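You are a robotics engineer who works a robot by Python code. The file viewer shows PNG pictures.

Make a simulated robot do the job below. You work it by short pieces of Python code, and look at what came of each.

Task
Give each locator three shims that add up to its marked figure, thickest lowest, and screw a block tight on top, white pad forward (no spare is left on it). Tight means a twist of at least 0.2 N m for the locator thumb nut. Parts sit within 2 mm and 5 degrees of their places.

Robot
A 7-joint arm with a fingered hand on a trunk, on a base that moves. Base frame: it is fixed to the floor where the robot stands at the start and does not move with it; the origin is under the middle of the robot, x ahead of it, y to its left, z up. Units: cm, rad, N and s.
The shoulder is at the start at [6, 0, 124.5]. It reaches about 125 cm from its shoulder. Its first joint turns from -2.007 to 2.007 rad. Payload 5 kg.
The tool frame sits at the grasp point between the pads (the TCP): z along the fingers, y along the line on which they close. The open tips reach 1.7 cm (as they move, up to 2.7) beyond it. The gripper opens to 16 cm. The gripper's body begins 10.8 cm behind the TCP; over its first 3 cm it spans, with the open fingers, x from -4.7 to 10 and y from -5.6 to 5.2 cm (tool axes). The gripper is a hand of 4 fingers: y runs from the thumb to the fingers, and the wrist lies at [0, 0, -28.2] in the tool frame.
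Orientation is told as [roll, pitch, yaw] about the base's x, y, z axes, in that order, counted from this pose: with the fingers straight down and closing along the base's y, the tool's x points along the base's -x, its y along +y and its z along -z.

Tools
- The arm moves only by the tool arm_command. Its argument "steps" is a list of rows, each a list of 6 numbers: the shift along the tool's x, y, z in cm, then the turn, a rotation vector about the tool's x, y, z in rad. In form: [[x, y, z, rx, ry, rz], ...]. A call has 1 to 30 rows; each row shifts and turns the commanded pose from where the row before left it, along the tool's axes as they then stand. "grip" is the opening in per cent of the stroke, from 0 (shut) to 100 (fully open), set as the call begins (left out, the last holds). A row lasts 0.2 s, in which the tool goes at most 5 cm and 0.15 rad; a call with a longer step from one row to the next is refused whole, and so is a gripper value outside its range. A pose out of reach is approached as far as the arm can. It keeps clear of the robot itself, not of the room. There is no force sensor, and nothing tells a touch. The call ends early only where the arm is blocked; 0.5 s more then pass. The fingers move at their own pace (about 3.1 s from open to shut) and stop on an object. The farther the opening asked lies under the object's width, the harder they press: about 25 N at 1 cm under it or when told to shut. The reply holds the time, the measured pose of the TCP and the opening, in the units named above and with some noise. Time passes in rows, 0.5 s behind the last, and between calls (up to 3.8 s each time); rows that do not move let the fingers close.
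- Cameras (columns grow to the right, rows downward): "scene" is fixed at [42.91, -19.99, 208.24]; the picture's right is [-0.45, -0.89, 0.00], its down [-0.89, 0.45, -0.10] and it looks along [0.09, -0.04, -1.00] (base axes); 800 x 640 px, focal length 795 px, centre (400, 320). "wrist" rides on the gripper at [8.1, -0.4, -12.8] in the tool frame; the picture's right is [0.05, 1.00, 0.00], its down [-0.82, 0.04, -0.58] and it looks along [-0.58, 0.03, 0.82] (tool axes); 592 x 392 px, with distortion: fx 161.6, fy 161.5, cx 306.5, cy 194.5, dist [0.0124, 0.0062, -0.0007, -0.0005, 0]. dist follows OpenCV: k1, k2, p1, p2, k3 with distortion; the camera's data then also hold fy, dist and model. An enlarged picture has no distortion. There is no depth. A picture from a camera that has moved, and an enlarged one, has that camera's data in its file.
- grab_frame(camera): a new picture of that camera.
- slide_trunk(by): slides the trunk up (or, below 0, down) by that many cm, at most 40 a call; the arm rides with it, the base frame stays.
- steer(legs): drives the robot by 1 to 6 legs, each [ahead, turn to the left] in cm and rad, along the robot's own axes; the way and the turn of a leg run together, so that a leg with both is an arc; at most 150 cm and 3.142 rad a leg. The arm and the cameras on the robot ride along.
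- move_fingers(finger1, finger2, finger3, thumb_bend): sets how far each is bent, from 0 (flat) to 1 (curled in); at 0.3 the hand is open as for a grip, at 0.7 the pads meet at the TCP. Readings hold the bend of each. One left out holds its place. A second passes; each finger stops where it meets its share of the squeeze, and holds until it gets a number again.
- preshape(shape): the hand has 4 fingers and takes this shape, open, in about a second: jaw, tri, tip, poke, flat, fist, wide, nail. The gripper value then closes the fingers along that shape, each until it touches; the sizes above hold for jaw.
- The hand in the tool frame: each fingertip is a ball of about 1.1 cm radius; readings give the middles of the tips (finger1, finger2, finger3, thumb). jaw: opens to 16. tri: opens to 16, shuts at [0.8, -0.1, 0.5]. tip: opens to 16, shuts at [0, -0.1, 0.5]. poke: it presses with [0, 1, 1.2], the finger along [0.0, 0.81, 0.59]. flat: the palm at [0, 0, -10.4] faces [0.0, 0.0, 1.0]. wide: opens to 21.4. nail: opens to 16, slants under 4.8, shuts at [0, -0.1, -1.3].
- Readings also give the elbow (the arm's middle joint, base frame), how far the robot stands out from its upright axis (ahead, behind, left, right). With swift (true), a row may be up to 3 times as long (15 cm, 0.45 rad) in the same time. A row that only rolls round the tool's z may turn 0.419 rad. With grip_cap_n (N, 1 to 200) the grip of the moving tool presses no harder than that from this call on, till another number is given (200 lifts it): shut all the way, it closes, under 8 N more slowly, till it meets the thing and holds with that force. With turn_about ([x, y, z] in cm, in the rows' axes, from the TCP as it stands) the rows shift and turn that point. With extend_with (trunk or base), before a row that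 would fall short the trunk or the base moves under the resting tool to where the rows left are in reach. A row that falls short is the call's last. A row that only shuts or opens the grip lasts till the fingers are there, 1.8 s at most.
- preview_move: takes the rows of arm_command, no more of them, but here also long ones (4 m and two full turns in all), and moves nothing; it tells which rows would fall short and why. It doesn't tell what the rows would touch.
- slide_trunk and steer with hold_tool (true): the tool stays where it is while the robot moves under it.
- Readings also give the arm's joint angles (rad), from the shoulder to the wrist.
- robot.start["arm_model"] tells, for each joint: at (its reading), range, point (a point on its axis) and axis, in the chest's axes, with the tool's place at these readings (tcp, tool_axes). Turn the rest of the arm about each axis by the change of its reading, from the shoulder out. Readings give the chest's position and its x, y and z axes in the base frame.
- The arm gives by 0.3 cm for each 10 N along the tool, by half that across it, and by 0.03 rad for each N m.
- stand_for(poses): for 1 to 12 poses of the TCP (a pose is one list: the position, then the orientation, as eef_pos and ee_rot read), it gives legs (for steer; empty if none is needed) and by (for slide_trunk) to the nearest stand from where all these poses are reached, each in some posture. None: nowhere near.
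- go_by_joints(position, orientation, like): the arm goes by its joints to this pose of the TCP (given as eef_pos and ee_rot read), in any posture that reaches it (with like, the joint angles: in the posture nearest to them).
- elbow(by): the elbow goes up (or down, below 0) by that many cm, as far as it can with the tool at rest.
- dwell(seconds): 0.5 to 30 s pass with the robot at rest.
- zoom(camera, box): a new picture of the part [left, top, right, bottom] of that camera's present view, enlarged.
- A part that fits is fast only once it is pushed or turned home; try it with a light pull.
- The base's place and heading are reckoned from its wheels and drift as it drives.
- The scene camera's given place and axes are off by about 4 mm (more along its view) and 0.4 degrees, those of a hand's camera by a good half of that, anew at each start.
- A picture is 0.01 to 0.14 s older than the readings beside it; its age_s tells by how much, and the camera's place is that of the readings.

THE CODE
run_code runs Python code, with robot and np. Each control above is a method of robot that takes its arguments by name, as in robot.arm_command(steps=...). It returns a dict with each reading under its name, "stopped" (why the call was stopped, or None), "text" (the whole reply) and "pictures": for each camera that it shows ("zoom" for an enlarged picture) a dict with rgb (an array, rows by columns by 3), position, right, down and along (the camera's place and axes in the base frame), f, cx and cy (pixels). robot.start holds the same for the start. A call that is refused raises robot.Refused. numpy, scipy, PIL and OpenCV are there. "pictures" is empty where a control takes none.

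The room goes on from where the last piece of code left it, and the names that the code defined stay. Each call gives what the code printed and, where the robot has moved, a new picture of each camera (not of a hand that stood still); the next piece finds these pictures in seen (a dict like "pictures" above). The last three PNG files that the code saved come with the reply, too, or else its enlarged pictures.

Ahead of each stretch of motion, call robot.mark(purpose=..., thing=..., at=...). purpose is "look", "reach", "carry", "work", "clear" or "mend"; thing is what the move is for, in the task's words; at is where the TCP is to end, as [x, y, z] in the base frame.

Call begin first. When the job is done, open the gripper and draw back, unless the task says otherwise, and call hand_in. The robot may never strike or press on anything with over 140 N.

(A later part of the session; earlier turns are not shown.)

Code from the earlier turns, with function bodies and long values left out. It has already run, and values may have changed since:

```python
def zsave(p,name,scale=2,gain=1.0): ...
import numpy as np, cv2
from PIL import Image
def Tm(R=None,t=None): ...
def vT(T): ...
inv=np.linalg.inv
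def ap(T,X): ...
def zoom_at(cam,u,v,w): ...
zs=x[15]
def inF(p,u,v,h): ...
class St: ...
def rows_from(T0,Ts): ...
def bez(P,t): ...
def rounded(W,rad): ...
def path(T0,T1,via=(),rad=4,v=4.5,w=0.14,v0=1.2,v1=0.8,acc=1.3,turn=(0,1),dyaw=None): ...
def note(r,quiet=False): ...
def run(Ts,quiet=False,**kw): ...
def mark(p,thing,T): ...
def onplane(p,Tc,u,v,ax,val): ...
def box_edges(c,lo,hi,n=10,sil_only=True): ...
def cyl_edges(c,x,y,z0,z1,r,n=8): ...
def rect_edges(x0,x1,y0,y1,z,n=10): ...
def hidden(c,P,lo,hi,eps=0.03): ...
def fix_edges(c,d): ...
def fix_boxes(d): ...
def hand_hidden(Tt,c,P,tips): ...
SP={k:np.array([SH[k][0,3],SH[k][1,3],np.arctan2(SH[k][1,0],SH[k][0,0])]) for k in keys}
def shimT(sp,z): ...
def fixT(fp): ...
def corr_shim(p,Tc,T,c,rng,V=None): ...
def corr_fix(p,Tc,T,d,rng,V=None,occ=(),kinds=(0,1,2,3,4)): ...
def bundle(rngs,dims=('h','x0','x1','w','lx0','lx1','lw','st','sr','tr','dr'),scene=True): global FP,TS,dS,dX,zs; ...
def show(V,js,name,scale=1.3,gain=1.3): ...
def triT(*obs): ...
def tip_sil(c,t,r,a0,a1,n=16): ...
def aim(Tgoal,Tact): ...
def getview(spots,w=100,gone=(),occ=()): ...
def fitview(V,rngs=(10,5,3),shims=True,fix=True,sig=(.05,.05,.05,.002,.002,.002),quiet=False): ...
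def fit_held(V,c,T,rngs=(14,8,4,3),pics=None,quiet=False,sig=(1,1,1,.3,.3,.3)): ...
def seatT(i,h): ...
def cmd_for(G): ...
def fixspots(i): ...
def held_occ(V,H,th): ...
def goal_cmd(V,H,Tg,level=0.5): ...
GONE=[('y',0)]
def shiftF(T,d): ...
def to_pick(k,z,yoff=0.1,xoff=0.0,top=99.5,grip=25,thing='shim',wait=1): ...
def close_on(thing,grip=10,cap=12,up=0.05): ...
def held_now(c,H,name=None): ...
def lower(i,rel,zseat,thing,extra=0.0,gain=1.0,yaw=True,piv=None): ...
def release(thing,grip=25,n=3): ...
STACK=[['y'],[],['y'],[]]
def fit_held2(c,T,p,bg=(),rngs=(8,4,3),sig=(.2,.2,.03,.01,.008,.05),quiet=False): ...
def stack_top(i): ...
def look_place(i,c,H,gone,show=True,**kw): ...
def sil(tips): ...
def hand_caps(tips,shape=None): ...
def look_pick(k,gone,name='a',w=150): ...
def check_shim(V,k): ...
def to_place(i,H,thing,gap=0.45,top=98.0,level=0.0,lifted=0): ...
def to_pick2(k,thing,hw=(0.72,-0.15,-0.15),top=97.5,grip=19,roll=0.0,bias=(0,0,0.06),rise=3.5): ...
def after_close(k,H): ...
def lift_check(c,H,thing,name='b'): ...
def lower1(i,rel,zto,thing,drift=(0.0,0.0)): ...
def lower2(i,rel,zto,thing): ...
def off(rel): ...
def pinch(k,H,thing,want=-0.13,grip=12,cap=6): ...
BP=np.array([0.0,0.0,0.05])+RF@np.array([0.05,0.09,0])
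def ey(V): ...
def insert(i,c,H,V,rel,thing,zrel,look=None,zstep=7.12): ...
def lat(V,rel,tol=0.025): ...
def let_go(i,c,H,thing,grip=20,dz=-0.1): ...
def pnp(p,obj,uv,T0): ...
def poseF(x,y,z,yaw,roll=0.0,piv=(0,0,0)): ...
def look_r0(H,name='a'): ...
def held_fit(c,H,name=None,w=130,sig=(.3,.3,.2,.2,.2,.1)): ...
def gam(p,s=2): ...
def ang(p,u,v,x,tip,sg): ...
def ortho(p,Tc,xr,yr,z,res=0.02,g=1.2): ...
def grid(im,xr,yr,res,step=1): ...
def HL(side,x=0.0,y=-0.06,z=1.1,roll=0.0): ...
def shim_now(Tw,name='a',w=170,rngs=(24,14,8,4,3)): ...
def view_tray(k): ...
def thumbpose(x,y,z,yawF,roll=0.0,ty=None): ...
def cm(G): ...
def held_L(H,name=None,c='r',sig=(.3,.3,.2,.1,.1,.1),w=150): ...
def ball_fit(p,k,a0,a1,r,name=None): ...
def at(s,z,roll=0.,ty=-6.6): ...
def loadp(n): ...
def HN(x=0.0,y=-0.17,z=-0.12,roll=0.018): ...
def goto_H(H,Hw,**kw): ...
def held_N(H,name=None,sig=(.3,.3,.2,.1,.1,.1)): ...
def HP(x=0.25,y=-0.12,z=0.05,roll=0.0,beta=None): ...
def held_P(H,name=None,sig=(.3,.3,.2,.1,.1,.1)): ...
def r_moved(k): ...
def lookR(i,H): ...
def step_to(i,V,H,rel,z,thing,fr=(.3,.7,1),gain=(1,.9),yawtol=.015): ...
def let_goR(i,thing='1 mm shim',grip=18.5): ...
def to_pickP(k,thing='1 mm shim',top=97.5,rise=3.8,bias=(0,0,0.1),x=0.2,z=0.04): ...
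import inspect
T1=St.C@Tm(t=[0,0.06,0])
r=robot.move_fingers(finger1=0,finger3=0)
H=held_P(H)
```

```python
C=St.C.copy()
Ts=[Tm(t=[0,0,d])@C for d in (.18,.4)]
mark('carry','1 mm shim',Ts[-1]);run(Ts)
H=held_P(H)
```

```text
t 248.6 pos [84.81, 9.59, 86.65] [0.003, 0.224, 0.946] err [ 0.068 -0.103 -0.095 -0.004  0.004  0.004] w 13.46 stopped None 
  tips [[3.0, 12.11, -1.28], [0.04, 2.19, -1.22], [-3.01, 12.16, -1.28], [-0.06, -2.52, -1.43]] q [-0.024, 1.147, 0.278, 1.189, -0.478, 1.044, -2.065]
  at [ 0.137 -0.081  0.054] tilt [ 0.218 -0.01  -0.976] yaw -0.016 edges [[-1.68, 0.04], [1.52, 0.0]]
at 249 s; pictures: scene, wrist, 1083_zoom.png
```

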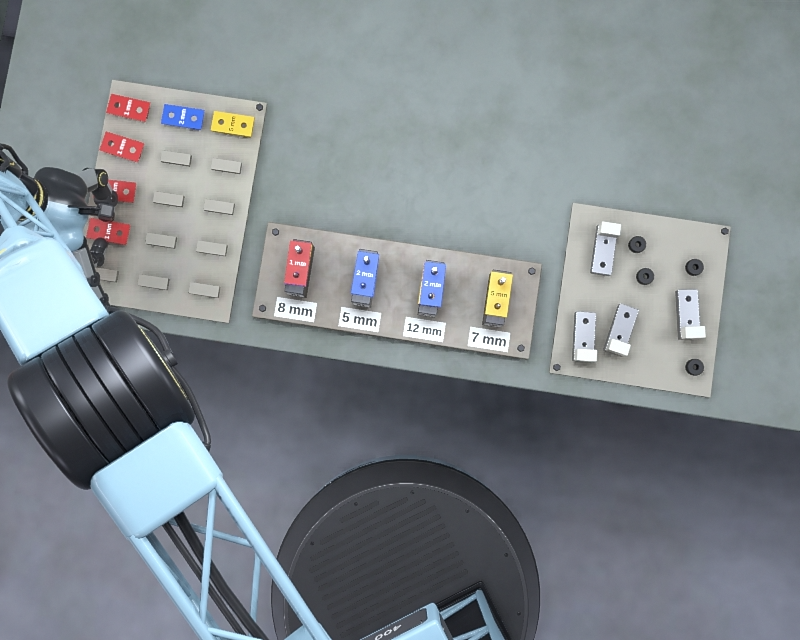

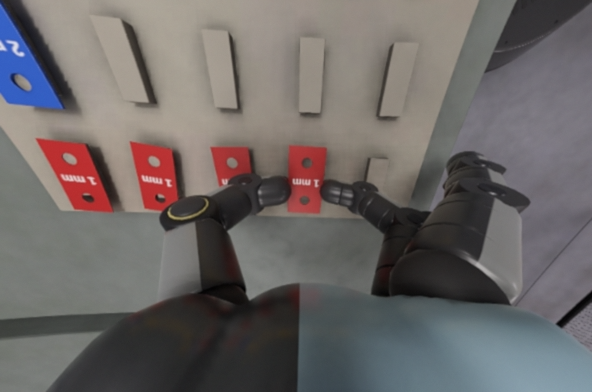

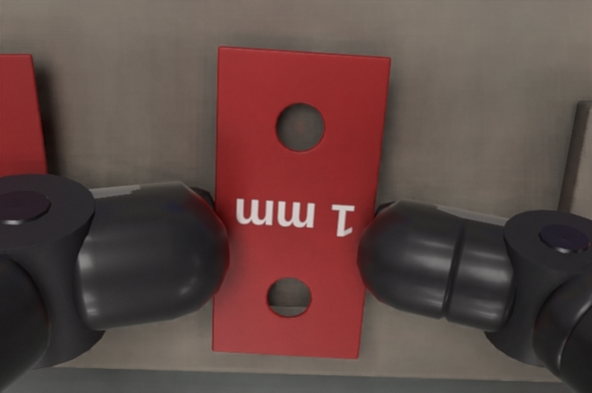

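```python
GONE.append(('r',1));print(GONE)
i=1;BIAS=BP
to_place(i,H,'1 mm shim',gap=0.45,level=1.0,lifted=0.4)
V,H,rel=lookR(i,H)
```

```text
[('y', 0), ('y', 1), ('y', 2), ('y', 3), ('b', 0), ('b', 1), ('b', 2), ('b', 3), ('r', 0), ('r', 1)]
rows 19
t 252.9 pos [60.5, -23.17, 95.22] [-0.012, 0.221, -0.604] err [-0.143 -0.137 -0.165  0.002  0.001 -0.002] w 13.46 stopped None 
  tips [[3.0, 12.11, -1.28], [0.04, 2.19, -1.22], [-3.01, 12.16, -1.28], [-0.06, -2.52, -1.43]] q [0.447, 0.726, 0.04, 1.836, 0.005, 0.798, -1.386]
view n 362 med 0.22 d [ 0.03   0.188  0.271 -0.     0.003  0.001] act [ 60.448 -23.023  95.171] [-0.011  0.222 -0.605]
held n 116 med 0.29 pos [ 0.139 -0.087  0.042] rot [-0.008 -0.199  0.011]
in fixture [ 0.    -0.14   8.785 -0.004  0.023  0.004] stud hole [-0.    -0.132  0.453] seat 5.4
at 253 s; pictures: scene, wrist, a.png
```

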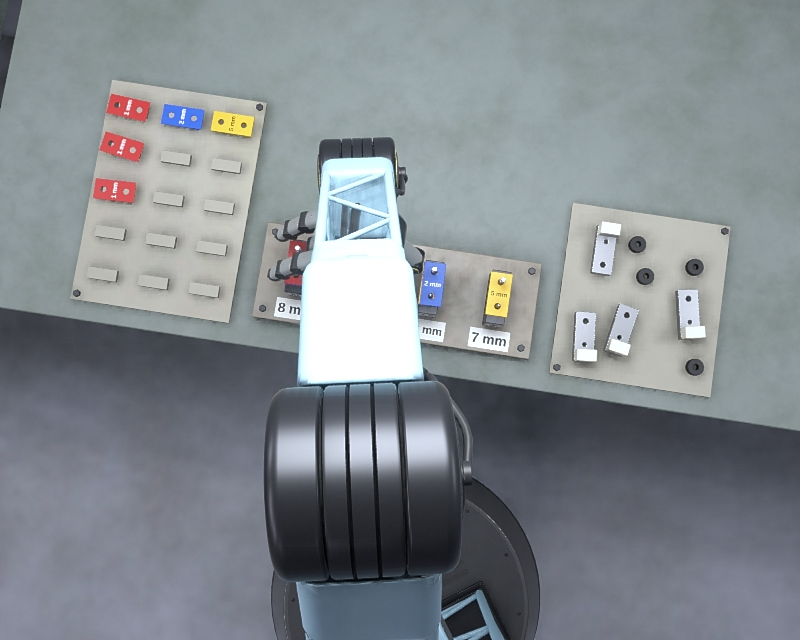

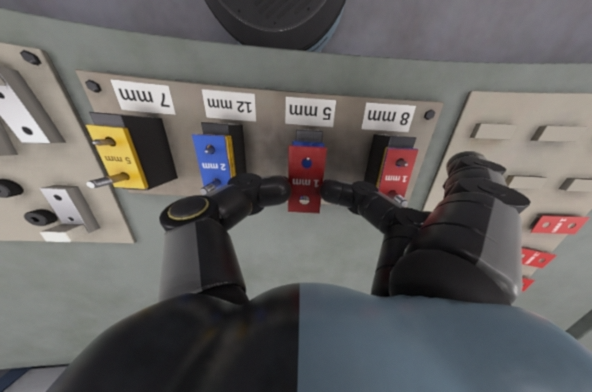

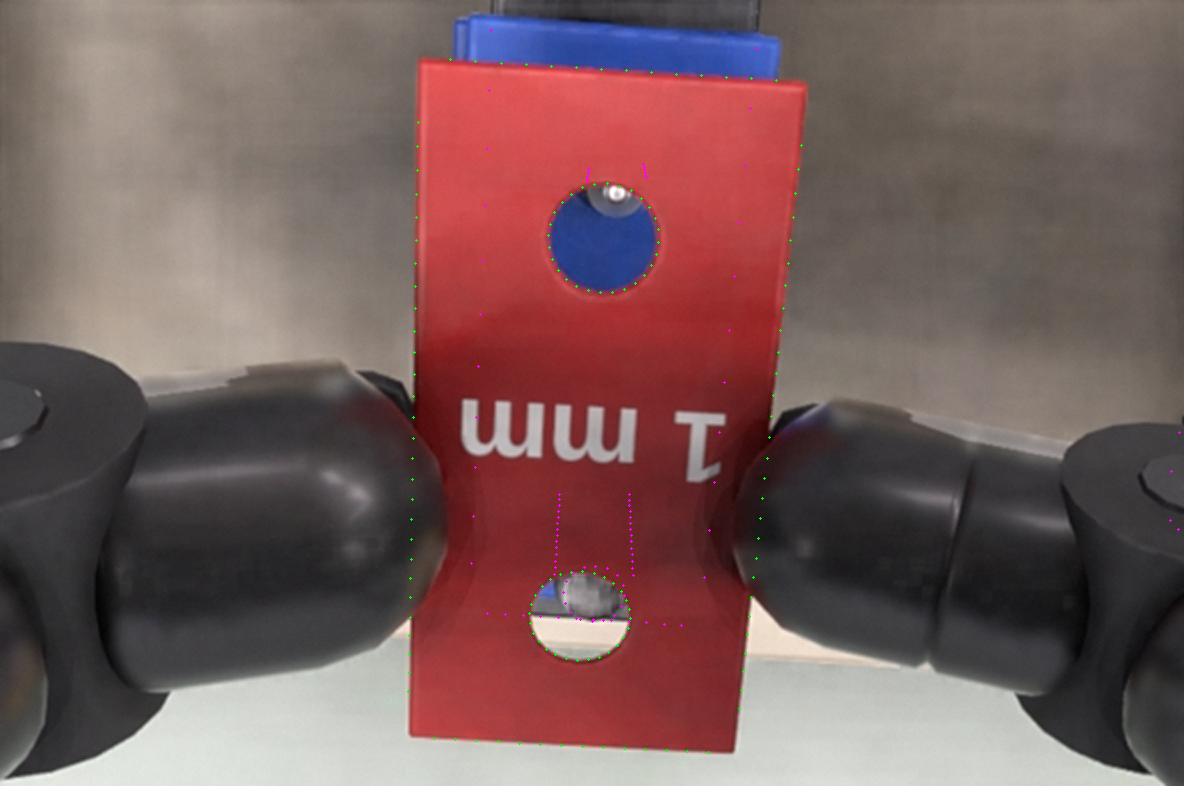

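```python
V,H,rel=step_to(i,V,H,rel,8.38,'1 mm shim',fr=(.5,1),gain=(1,1))
```

```text
view n 344 med 0.24 d [ 0.039  0.05   0.076 -0.     0.002  0.001] act [ 60.47  -22.878  94.741] [-0.011  0.222 -0.605]
held n 117 med 0.37 pos [ 0.141 -0.088  0.035] rot [-0.006 -0.198  0.012]
in fixture [-0.066 -0.01   8.363 -0.007  0.024  0.004] stud hole [-0.066 -0.002  0.029] seat 5.4
   slip [-0.    -0.001  0.008 -0.003  0.001 -0.   ]
at 254 s; pictures: scene, wrist, a.png
```

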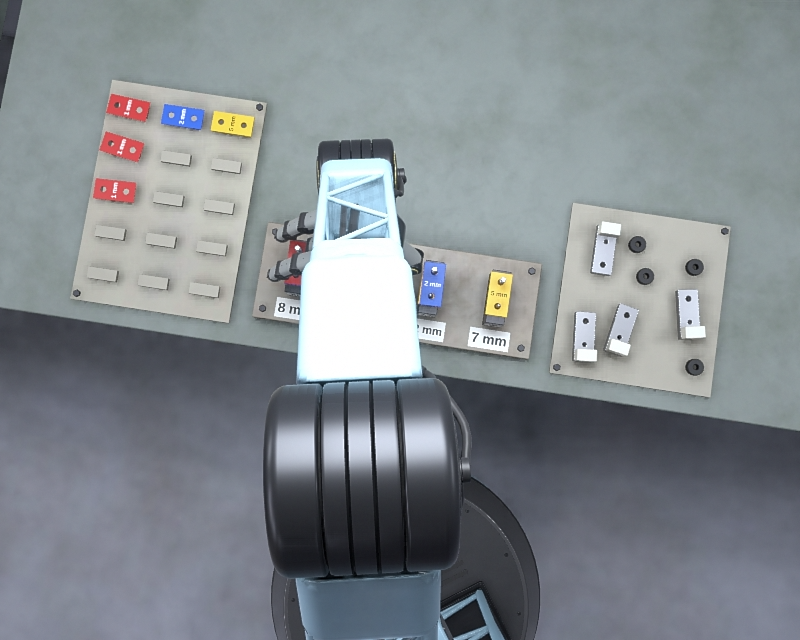

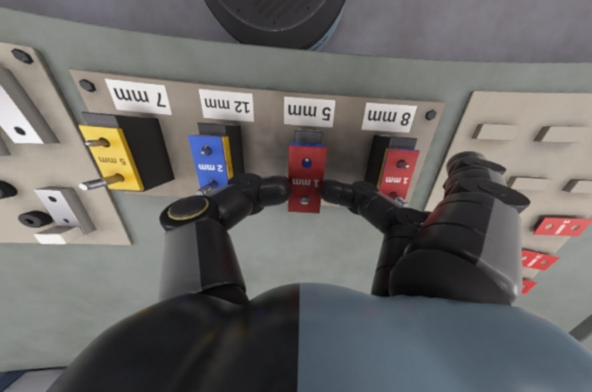

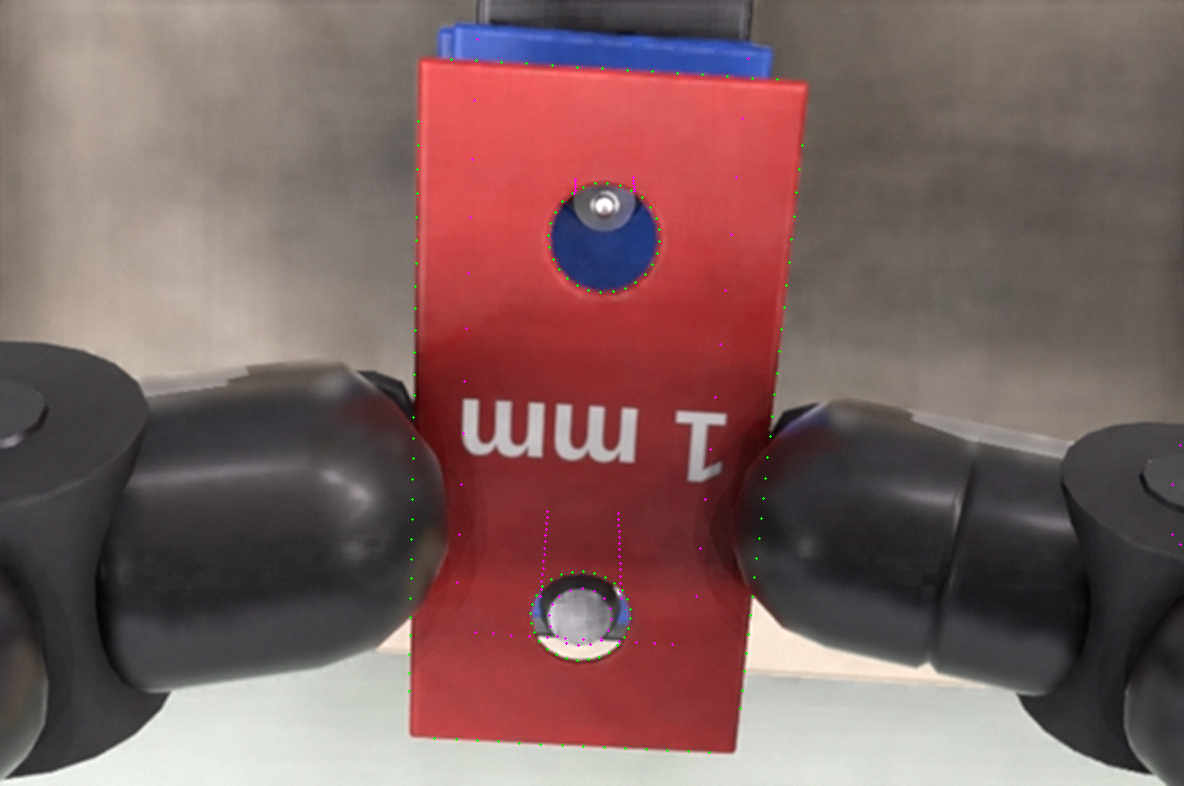

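```python
V,H,rel=step_to(i,V,H,rel,7.12,'1 mm shim',gain=(.8,.9))
```

```text
view n 350 med 0.25 d [0.013 0.097 0.151 0.002 0.002 0.002] act [ 60.544 -22.847  93.445] [-0.012  0.223 -0.605]
held n 109 med 0.27 pos [ 0.14  -0.098  0.028] rot [-0.007 -0.237  0.019]
in fixture [-0.021  0.049  7.074 -0.006 -0.013 -0.003] stud hole [-0.021  0.044 -1.192] seat 5.4
   slip [ 0.002 -0.009  0.007  0.001 -0.039 -0.008]
at 255 s; pictures: scene, wrist, a.png
```

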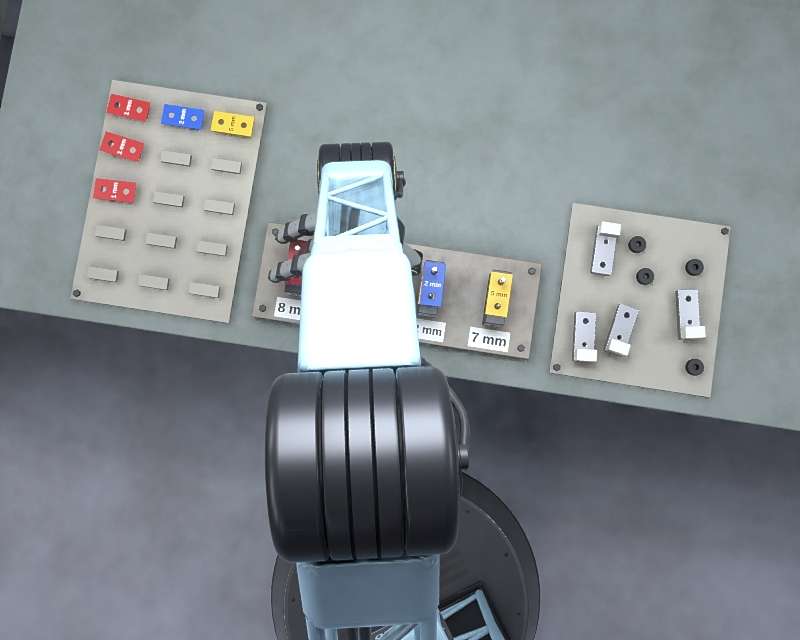

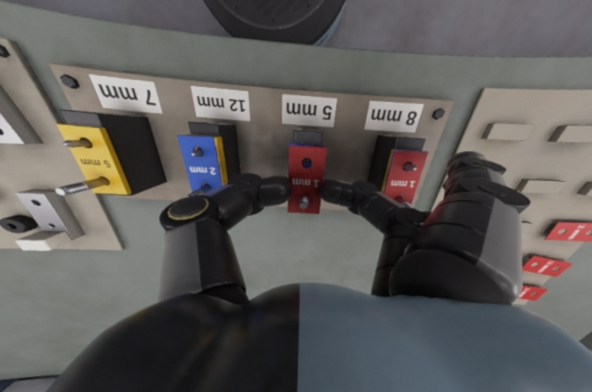

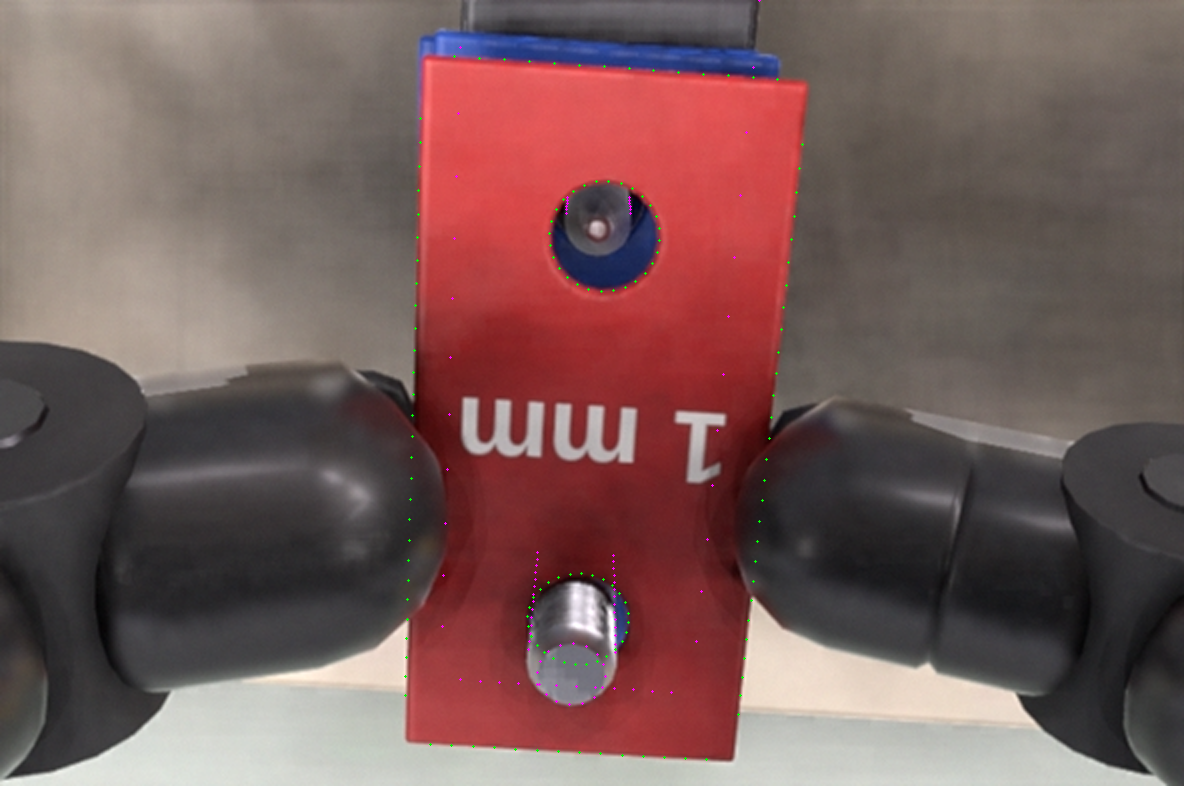

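```python
print(lat(V,rel,0.02))
C=St.C.copy();L=7.098-6.6
Ts=[shiftF(C,[0.01,-0.09,-L*s]) for s in (.15,.55,1)];mark('carry','1 mm shim',Ts[-1]);run(Ts,quiet=True)
H0=H;V,H,rel=lookR(i,H);print('   slip',vT(inv(H0)@H))
```

```text
(np.float64(0.021216611103477723), np.float64(-0.03956354415236552))
view n 351 med 0.23 d [-0.021  0.073  0.213  0.     0.003  0.002] act [ 60.486 -22.956  93.067] [-0.012  0.222 -0.605]
held n 110 med 0.33 pos [ 0.137 -0.09   0.033] rot [-0.009 -0.239  0.012]
in fixture [-0.004 -0.066  6.69  -0.004 -0.017  0.004] stud hole [-0.004 -0.058 -1.57 ] seat 5.4
   slip [ 0.001  0.007 -0.005  0.002 -0.003  0.007]
at 256 s; pictures: scene, wrist, a.png
```

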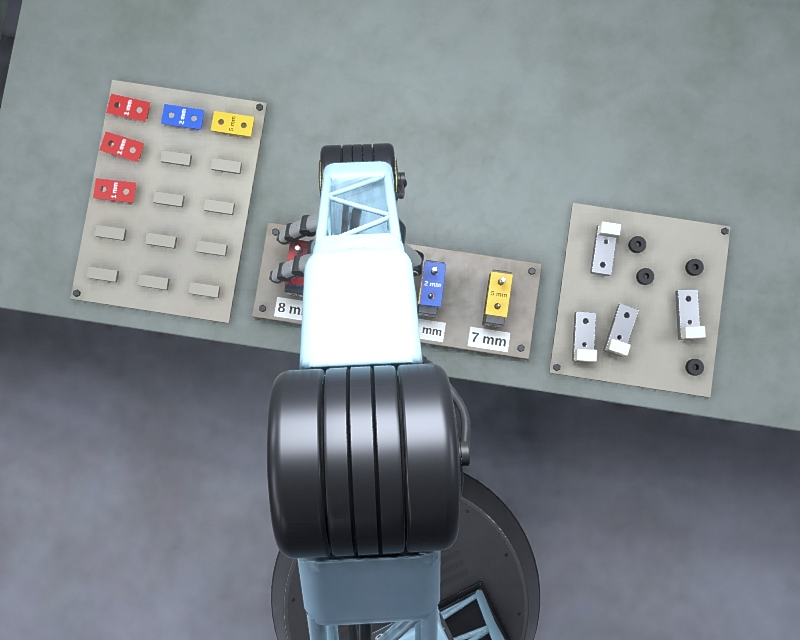

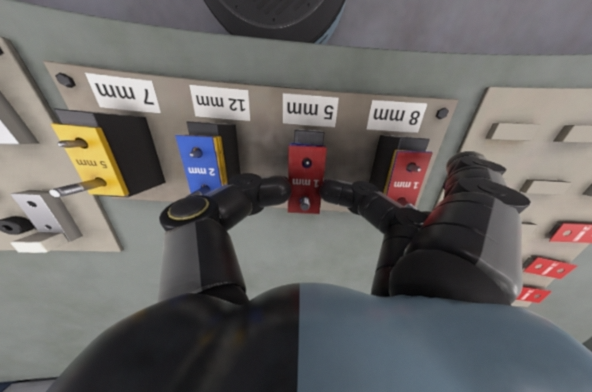

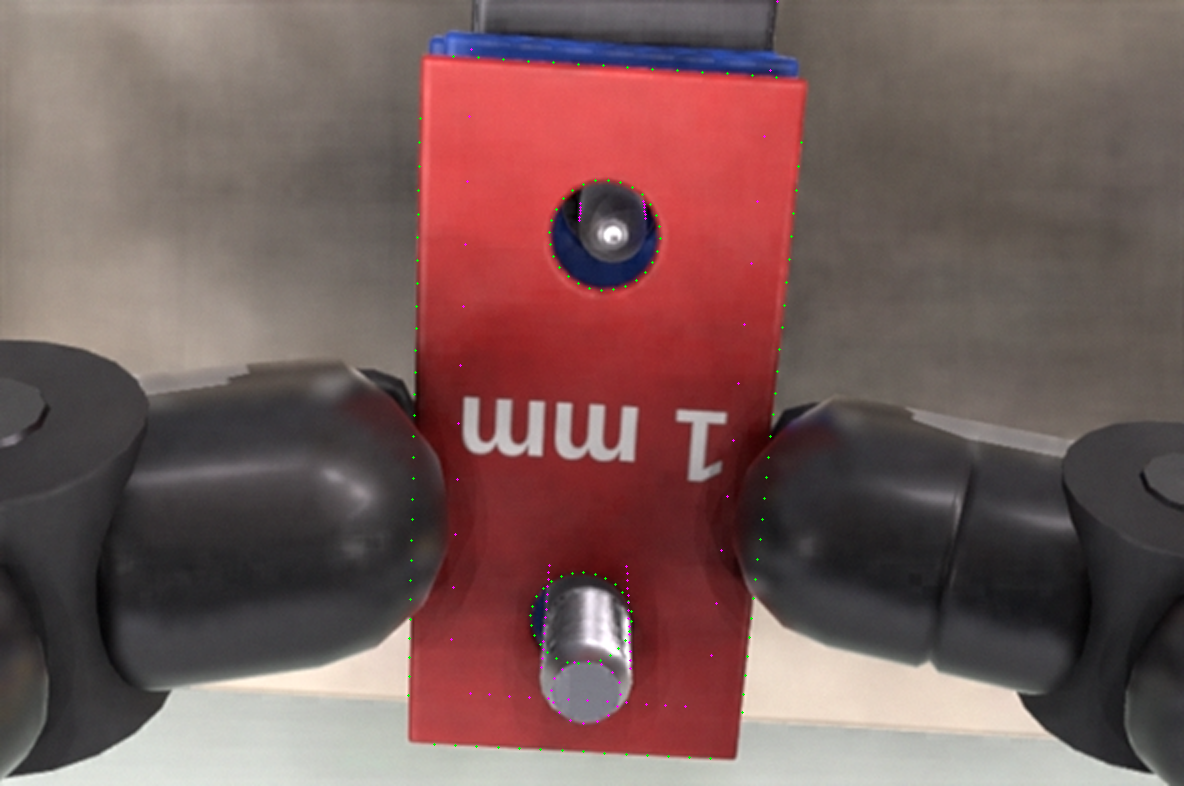

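```python
AF=inv(seatT(0,0))@V['A']
print(ap(AF,np.array(St.tips)).round(2))
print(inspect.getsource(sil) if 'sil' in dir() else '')
p=zoom_at('wrist',440,180,200);zsave(p,'b',2,1.5)
p=robot.zoom(camera='scene',box=[250,215,350,295])['pictures']['zoom'];Image.fromarray(p['rgb']).save('c.png')
```

```text
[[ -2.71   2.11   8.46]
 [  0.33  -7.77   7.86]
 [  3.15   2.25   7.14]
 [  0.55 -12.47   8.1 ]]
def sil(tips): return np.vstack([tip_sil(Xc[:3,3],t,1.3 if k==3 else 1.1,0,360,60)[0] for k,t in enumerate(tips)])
at 256 s; pictures: b.png, c.png
```

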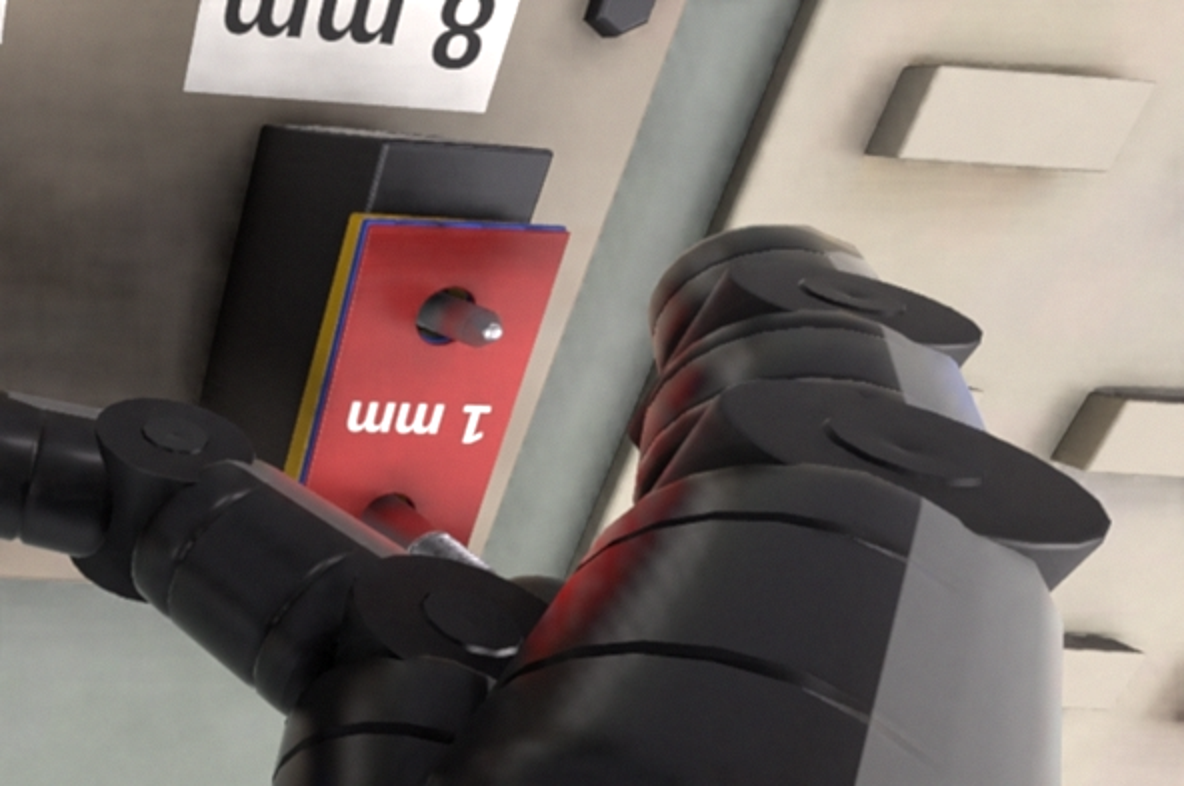

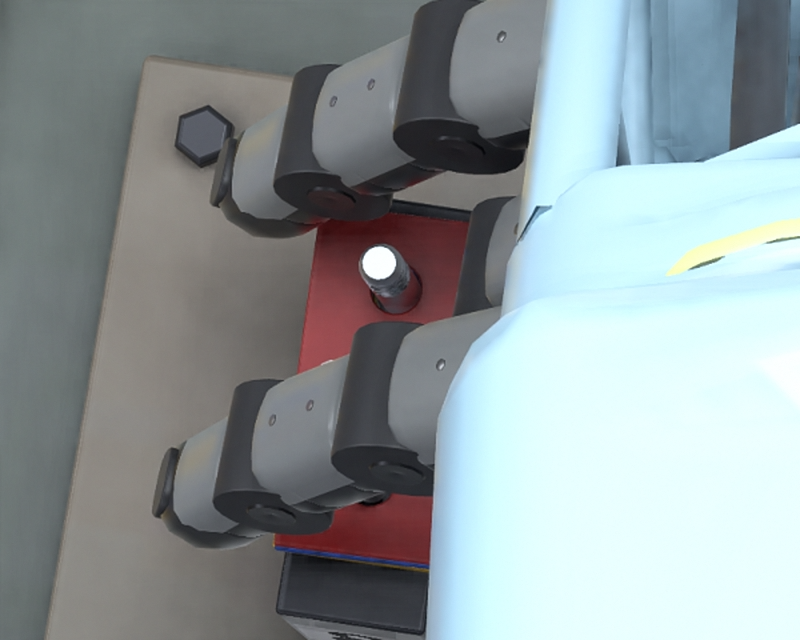

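```python
C=St.C.copy()
Ts=[shiftF(C,[0.0,0.03,-d]) for d in (.22,.45)];mark('carry','1 mm shim',Ts[-1]);run(Ts,quiet=True)
H0=H;V,H,rel=lookR(i,H);print('   slip',vT(inv(H0)@H))
if vT(rel)[2]<6.4 and abs(vT(rel)[4])<.15:
    rel=let_goR(i)
```

```text
view n 349 med 0.26 d [0.034 0.083 0.175 0.002 0.002 0.001] act [ 60.539 -22.939  92.582] [-0.012  0.222 -0.605]
held n 111 med 0.3 pos [ 0.136 -0.093  0.036] rot [-0.014 -0.235  0.011]
in fixture [ 0.029 -0.024  6.202  0.001 -0.013  0.004] stud hole [ 0.029 -0.017 -2.065] seat 5.4
   slip [ 0.    -0.002 -0.003  0.005  0.004 -0.   ]
t 257.5 pos [60.39, -23.06, 92.66] [-0.012, 0.221, -0.604] err [ 0.058 -0.166 -0.07   0.002  0.001 -0.002] w 2.88 stopped None 
  tips [[2.97, 12.39, -1.42], [0.03, 2.51, -1.23], [-3.0, 12.49, -1.53], [0.06, -2.81, -1.41]] q [0.447, 0.768, 0.04, 1.833, 0.002, 0.759, -1.384]
view n 351 med 0.22 d [0.019 0.077 0.195 0.002 0.002 0.001] act [ 60.527 -22.939  92.581] [-0.012  0.222 -0.605]
held n 120 med 0.32 pos [-0.051 -0.119  0.825] rot [-0.001 -0.227 -0.003]
left at [ 0.03  -0.066  5.39  -0.01  -0.005  0.02 ] seat 5.4
at 258 s; pictures: scene, wrist, a.png, c.png
```

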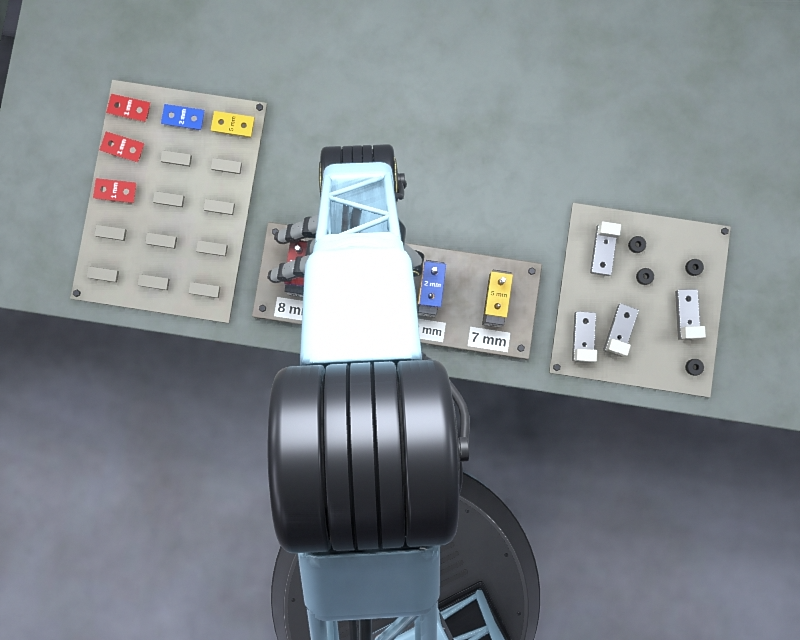

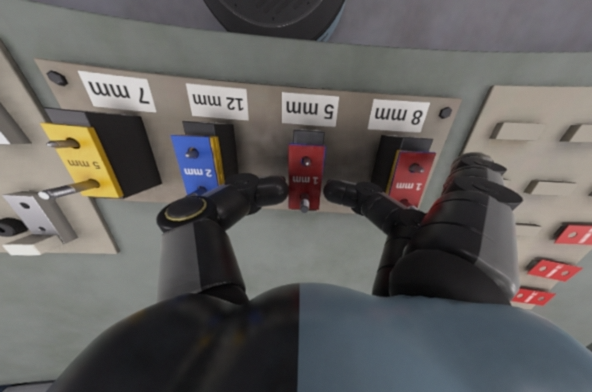

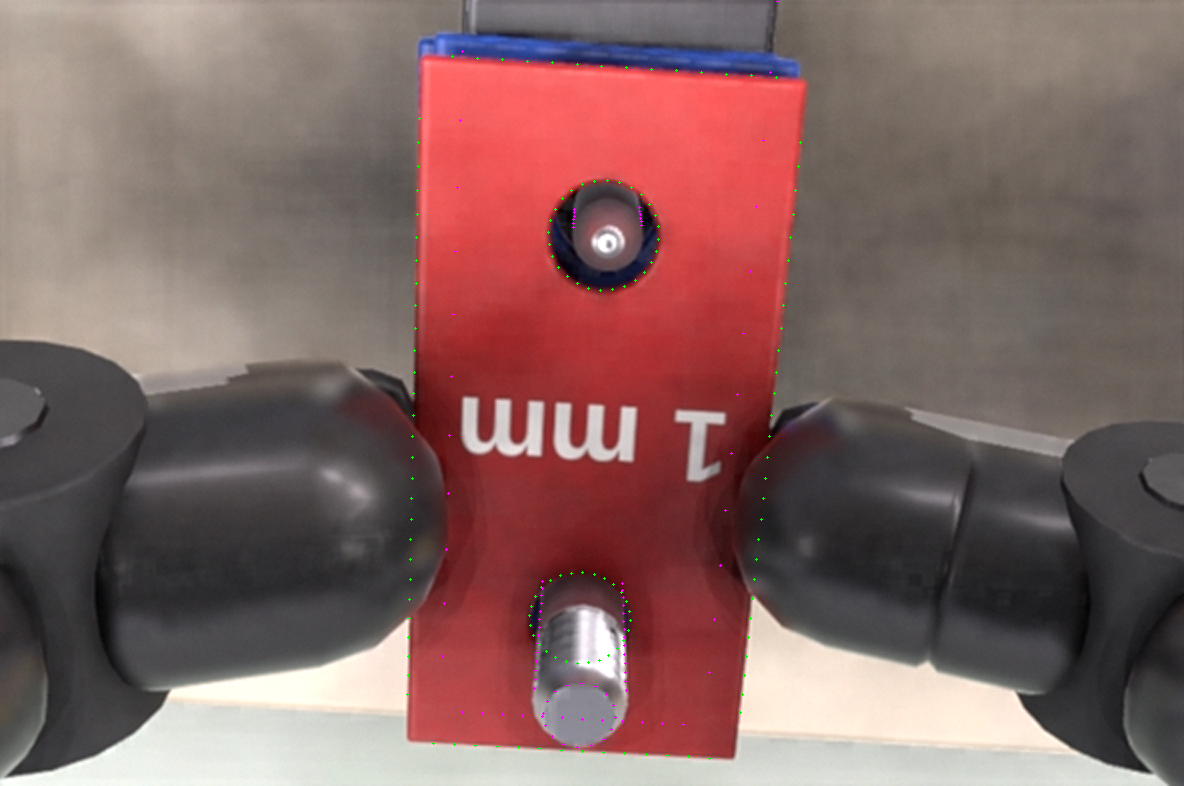

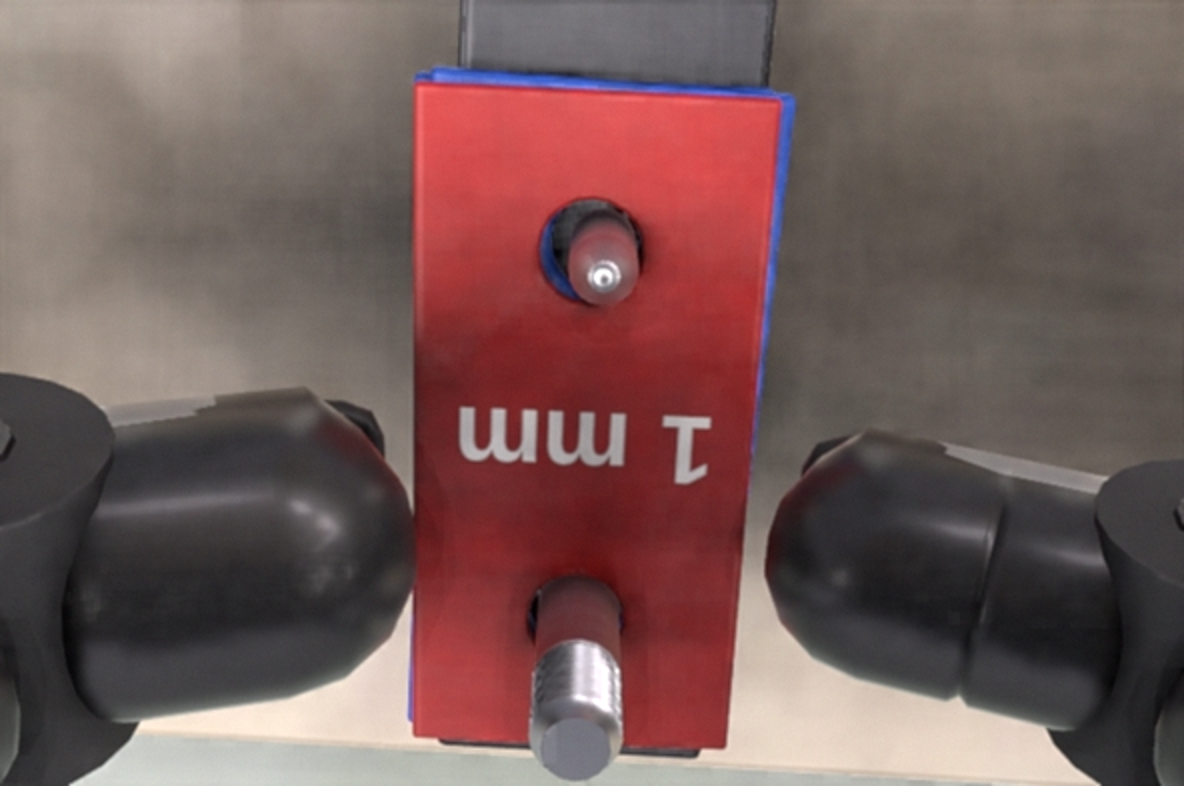

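```python
STACK[1].append('r');print(STACK)
H=to_pickP(('r',2))
r_moved(('r',3))
```

```text
[['y', 'b', 'r'], ['b', 'b', 'r'], ['y', 'y', 'b'], ['y']]
rows 19
t 261.8 pos [90.41, 6.12, 86.43] [-0.003, 0.223, 0.992] err [ 0.096 -0.019 -0.274  0.003  0.003  0.001] w 2.88 stopped None 
  tips [[3.03, 12.4, -1.51], [0.03, 2.51, -1.23], [-3.0, 12.49, -1.53], [-0.01, -2.77, -1.26]] q [0.003, 1.246, 0.295, 0.967, -0.499, 1.145, -2.194]
  at [ 0.039 -0.036  0.246] tilt [ 0.233 -0.    -0.972] yaw 0.002 edges [[-1.64, 0.24], [1.56, 0.24]]
('r', 3) moved [ 0.089 -0.013  0.001  0.007 -0.004  0.003]
at 262 s; pictures: scene, wrist, a.png
```

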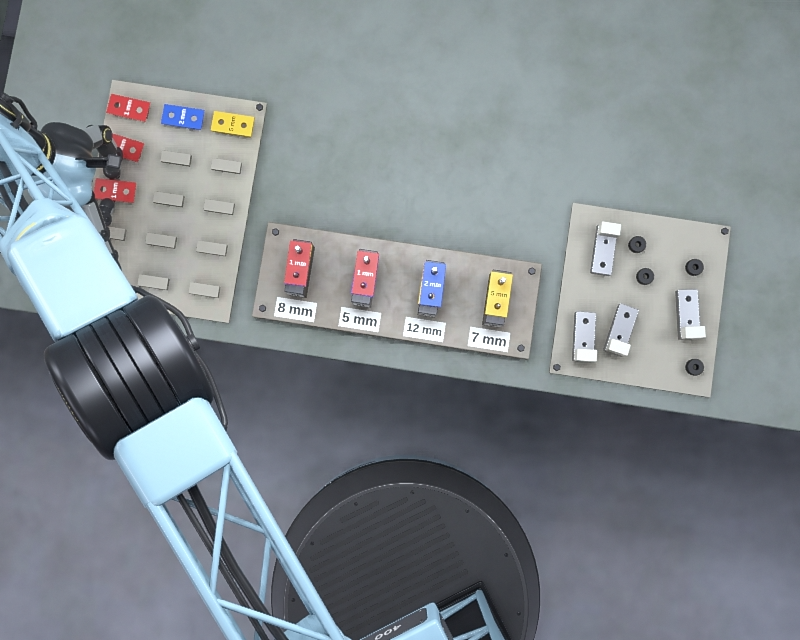

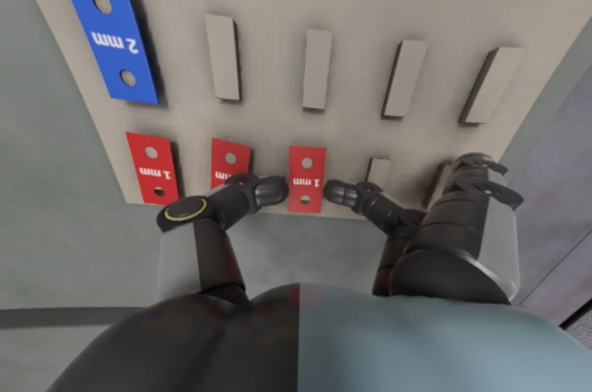

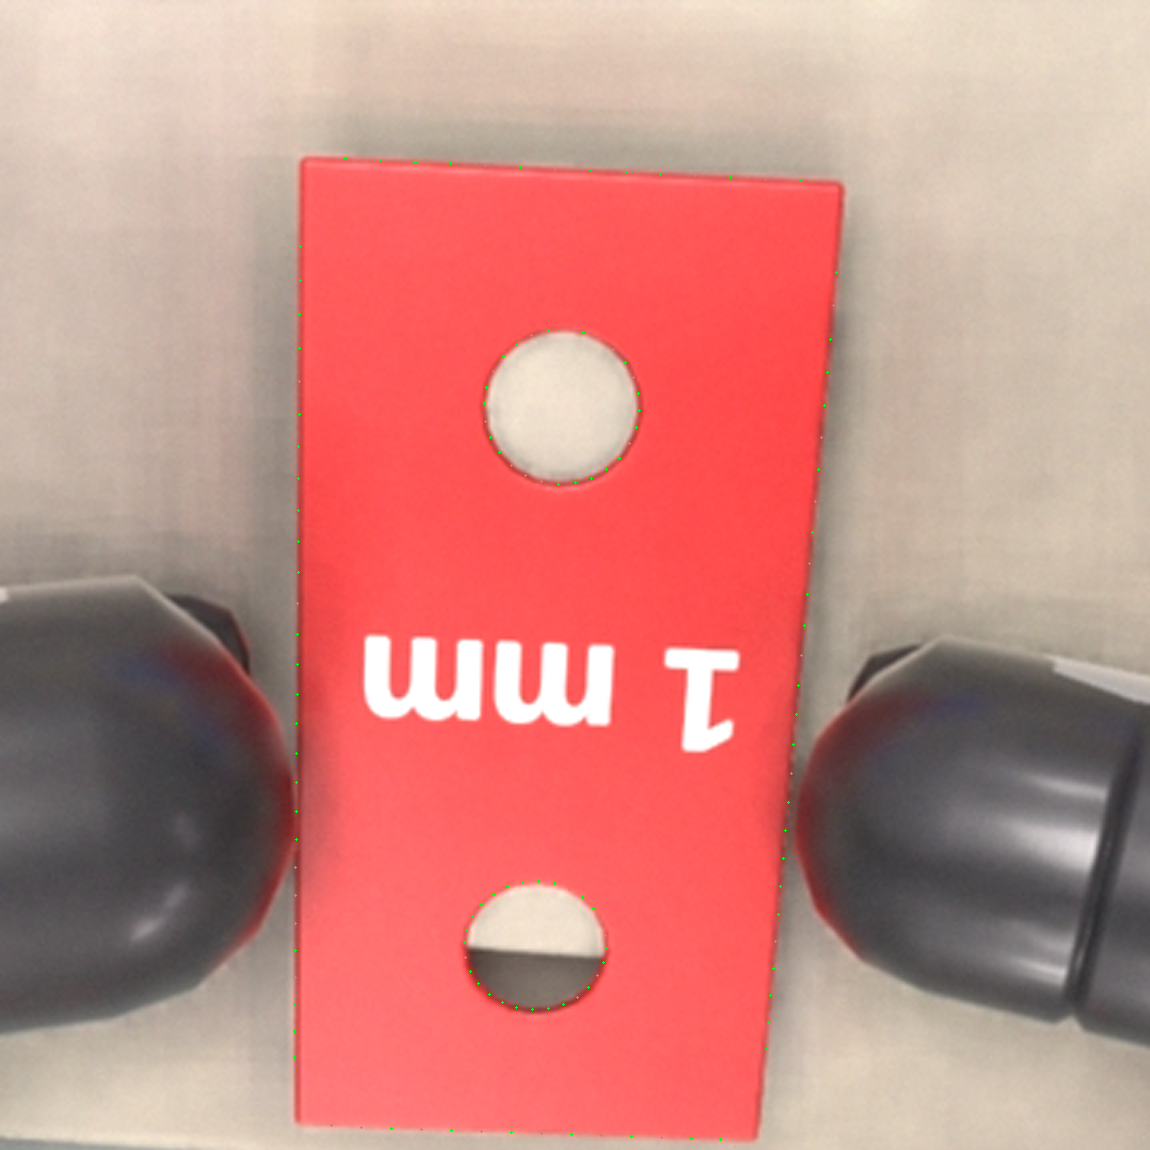

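```python
def trimP(H,goal=(0.14,-0.06,0.045),gain=(1,.7,1)):
    d=(H[:3,3]-np.array(goal))*np.array(gain);T1=St.C@Tm(t=d);mark('reach','1 mm shim',T1);run([T1])
    return held_P(Tm(t=-d)@H,sig=(.2,.2,.2,.02,.02,.05))
H=trimP(H)
```

```text
t 262.4 pos [90.45, 5.99, 86.06] [-0.001, 0.223, 0.992] err [ 0.201 -0.141 -0.094  0.001  0.003  0.001] w 2.88 stopped None 
  tips [[3.03, 12.4, -1.51], [0.03, 2.51, -1.23], [-3.0, 12.49, -1.53], [-0.01, -2.77, -1.26]] q [0.002, 1.251, 0.295, 0.962, -0.499, 1.145, -2.194]
  at [ 0.211 -0.04   0.013] tilt [ 0.233 -0.001 -0.972] yaw 0.002 edges [[-1.64, -0.04], [1.56, -0.04]]
at 262 s; pictures: scene, wrist, 1151_zoom.png
```

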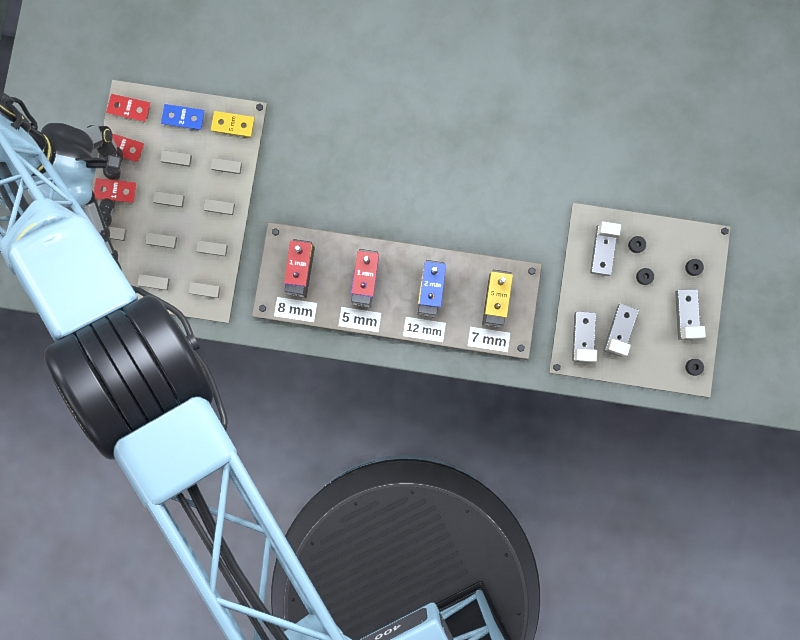

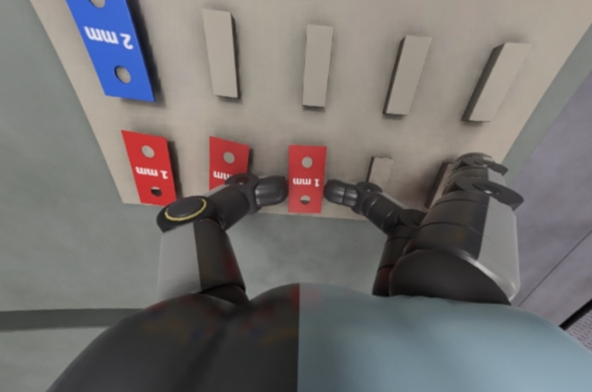

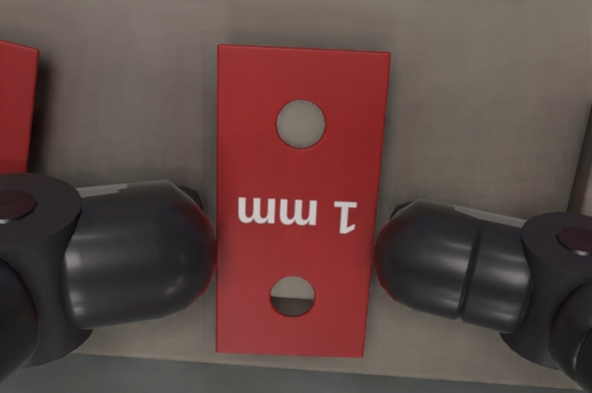

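```python
T1=Tm(t=[0,0,0.06])@St.C
mark('reach','1 mm shim',T1)
r=run([T1]*4,grip=11.5,grip_cap_n=1.5)
H=held_P(H,'a')
```

```text
t 263.8 pos [90.29, 5.98, 86.13] [0.001, 0.221, 0.994] err [ 0.297 -0.012 -0.083 -0.001  0.001 -0.001] w 2.5 stopped None 
  tips [[3.0, 11.76, -1.01], [-0.02, 2.32, -1.18], [-2.96, 11.89, -1.13], [-0.01, -2.37, -1.47]] q [0.003, 1.25, 0.295, 0.962, -0.499, 1.147, -2.196]
  at [ 0.187 -0.023  0.037] tilt [ 0.196  0.01  -0.98 ] yaw -0.003 edges [[-1.62, -0.02], [1.58, 0.01]]
at 264 s; pictures: scene, wrist, a.png
```

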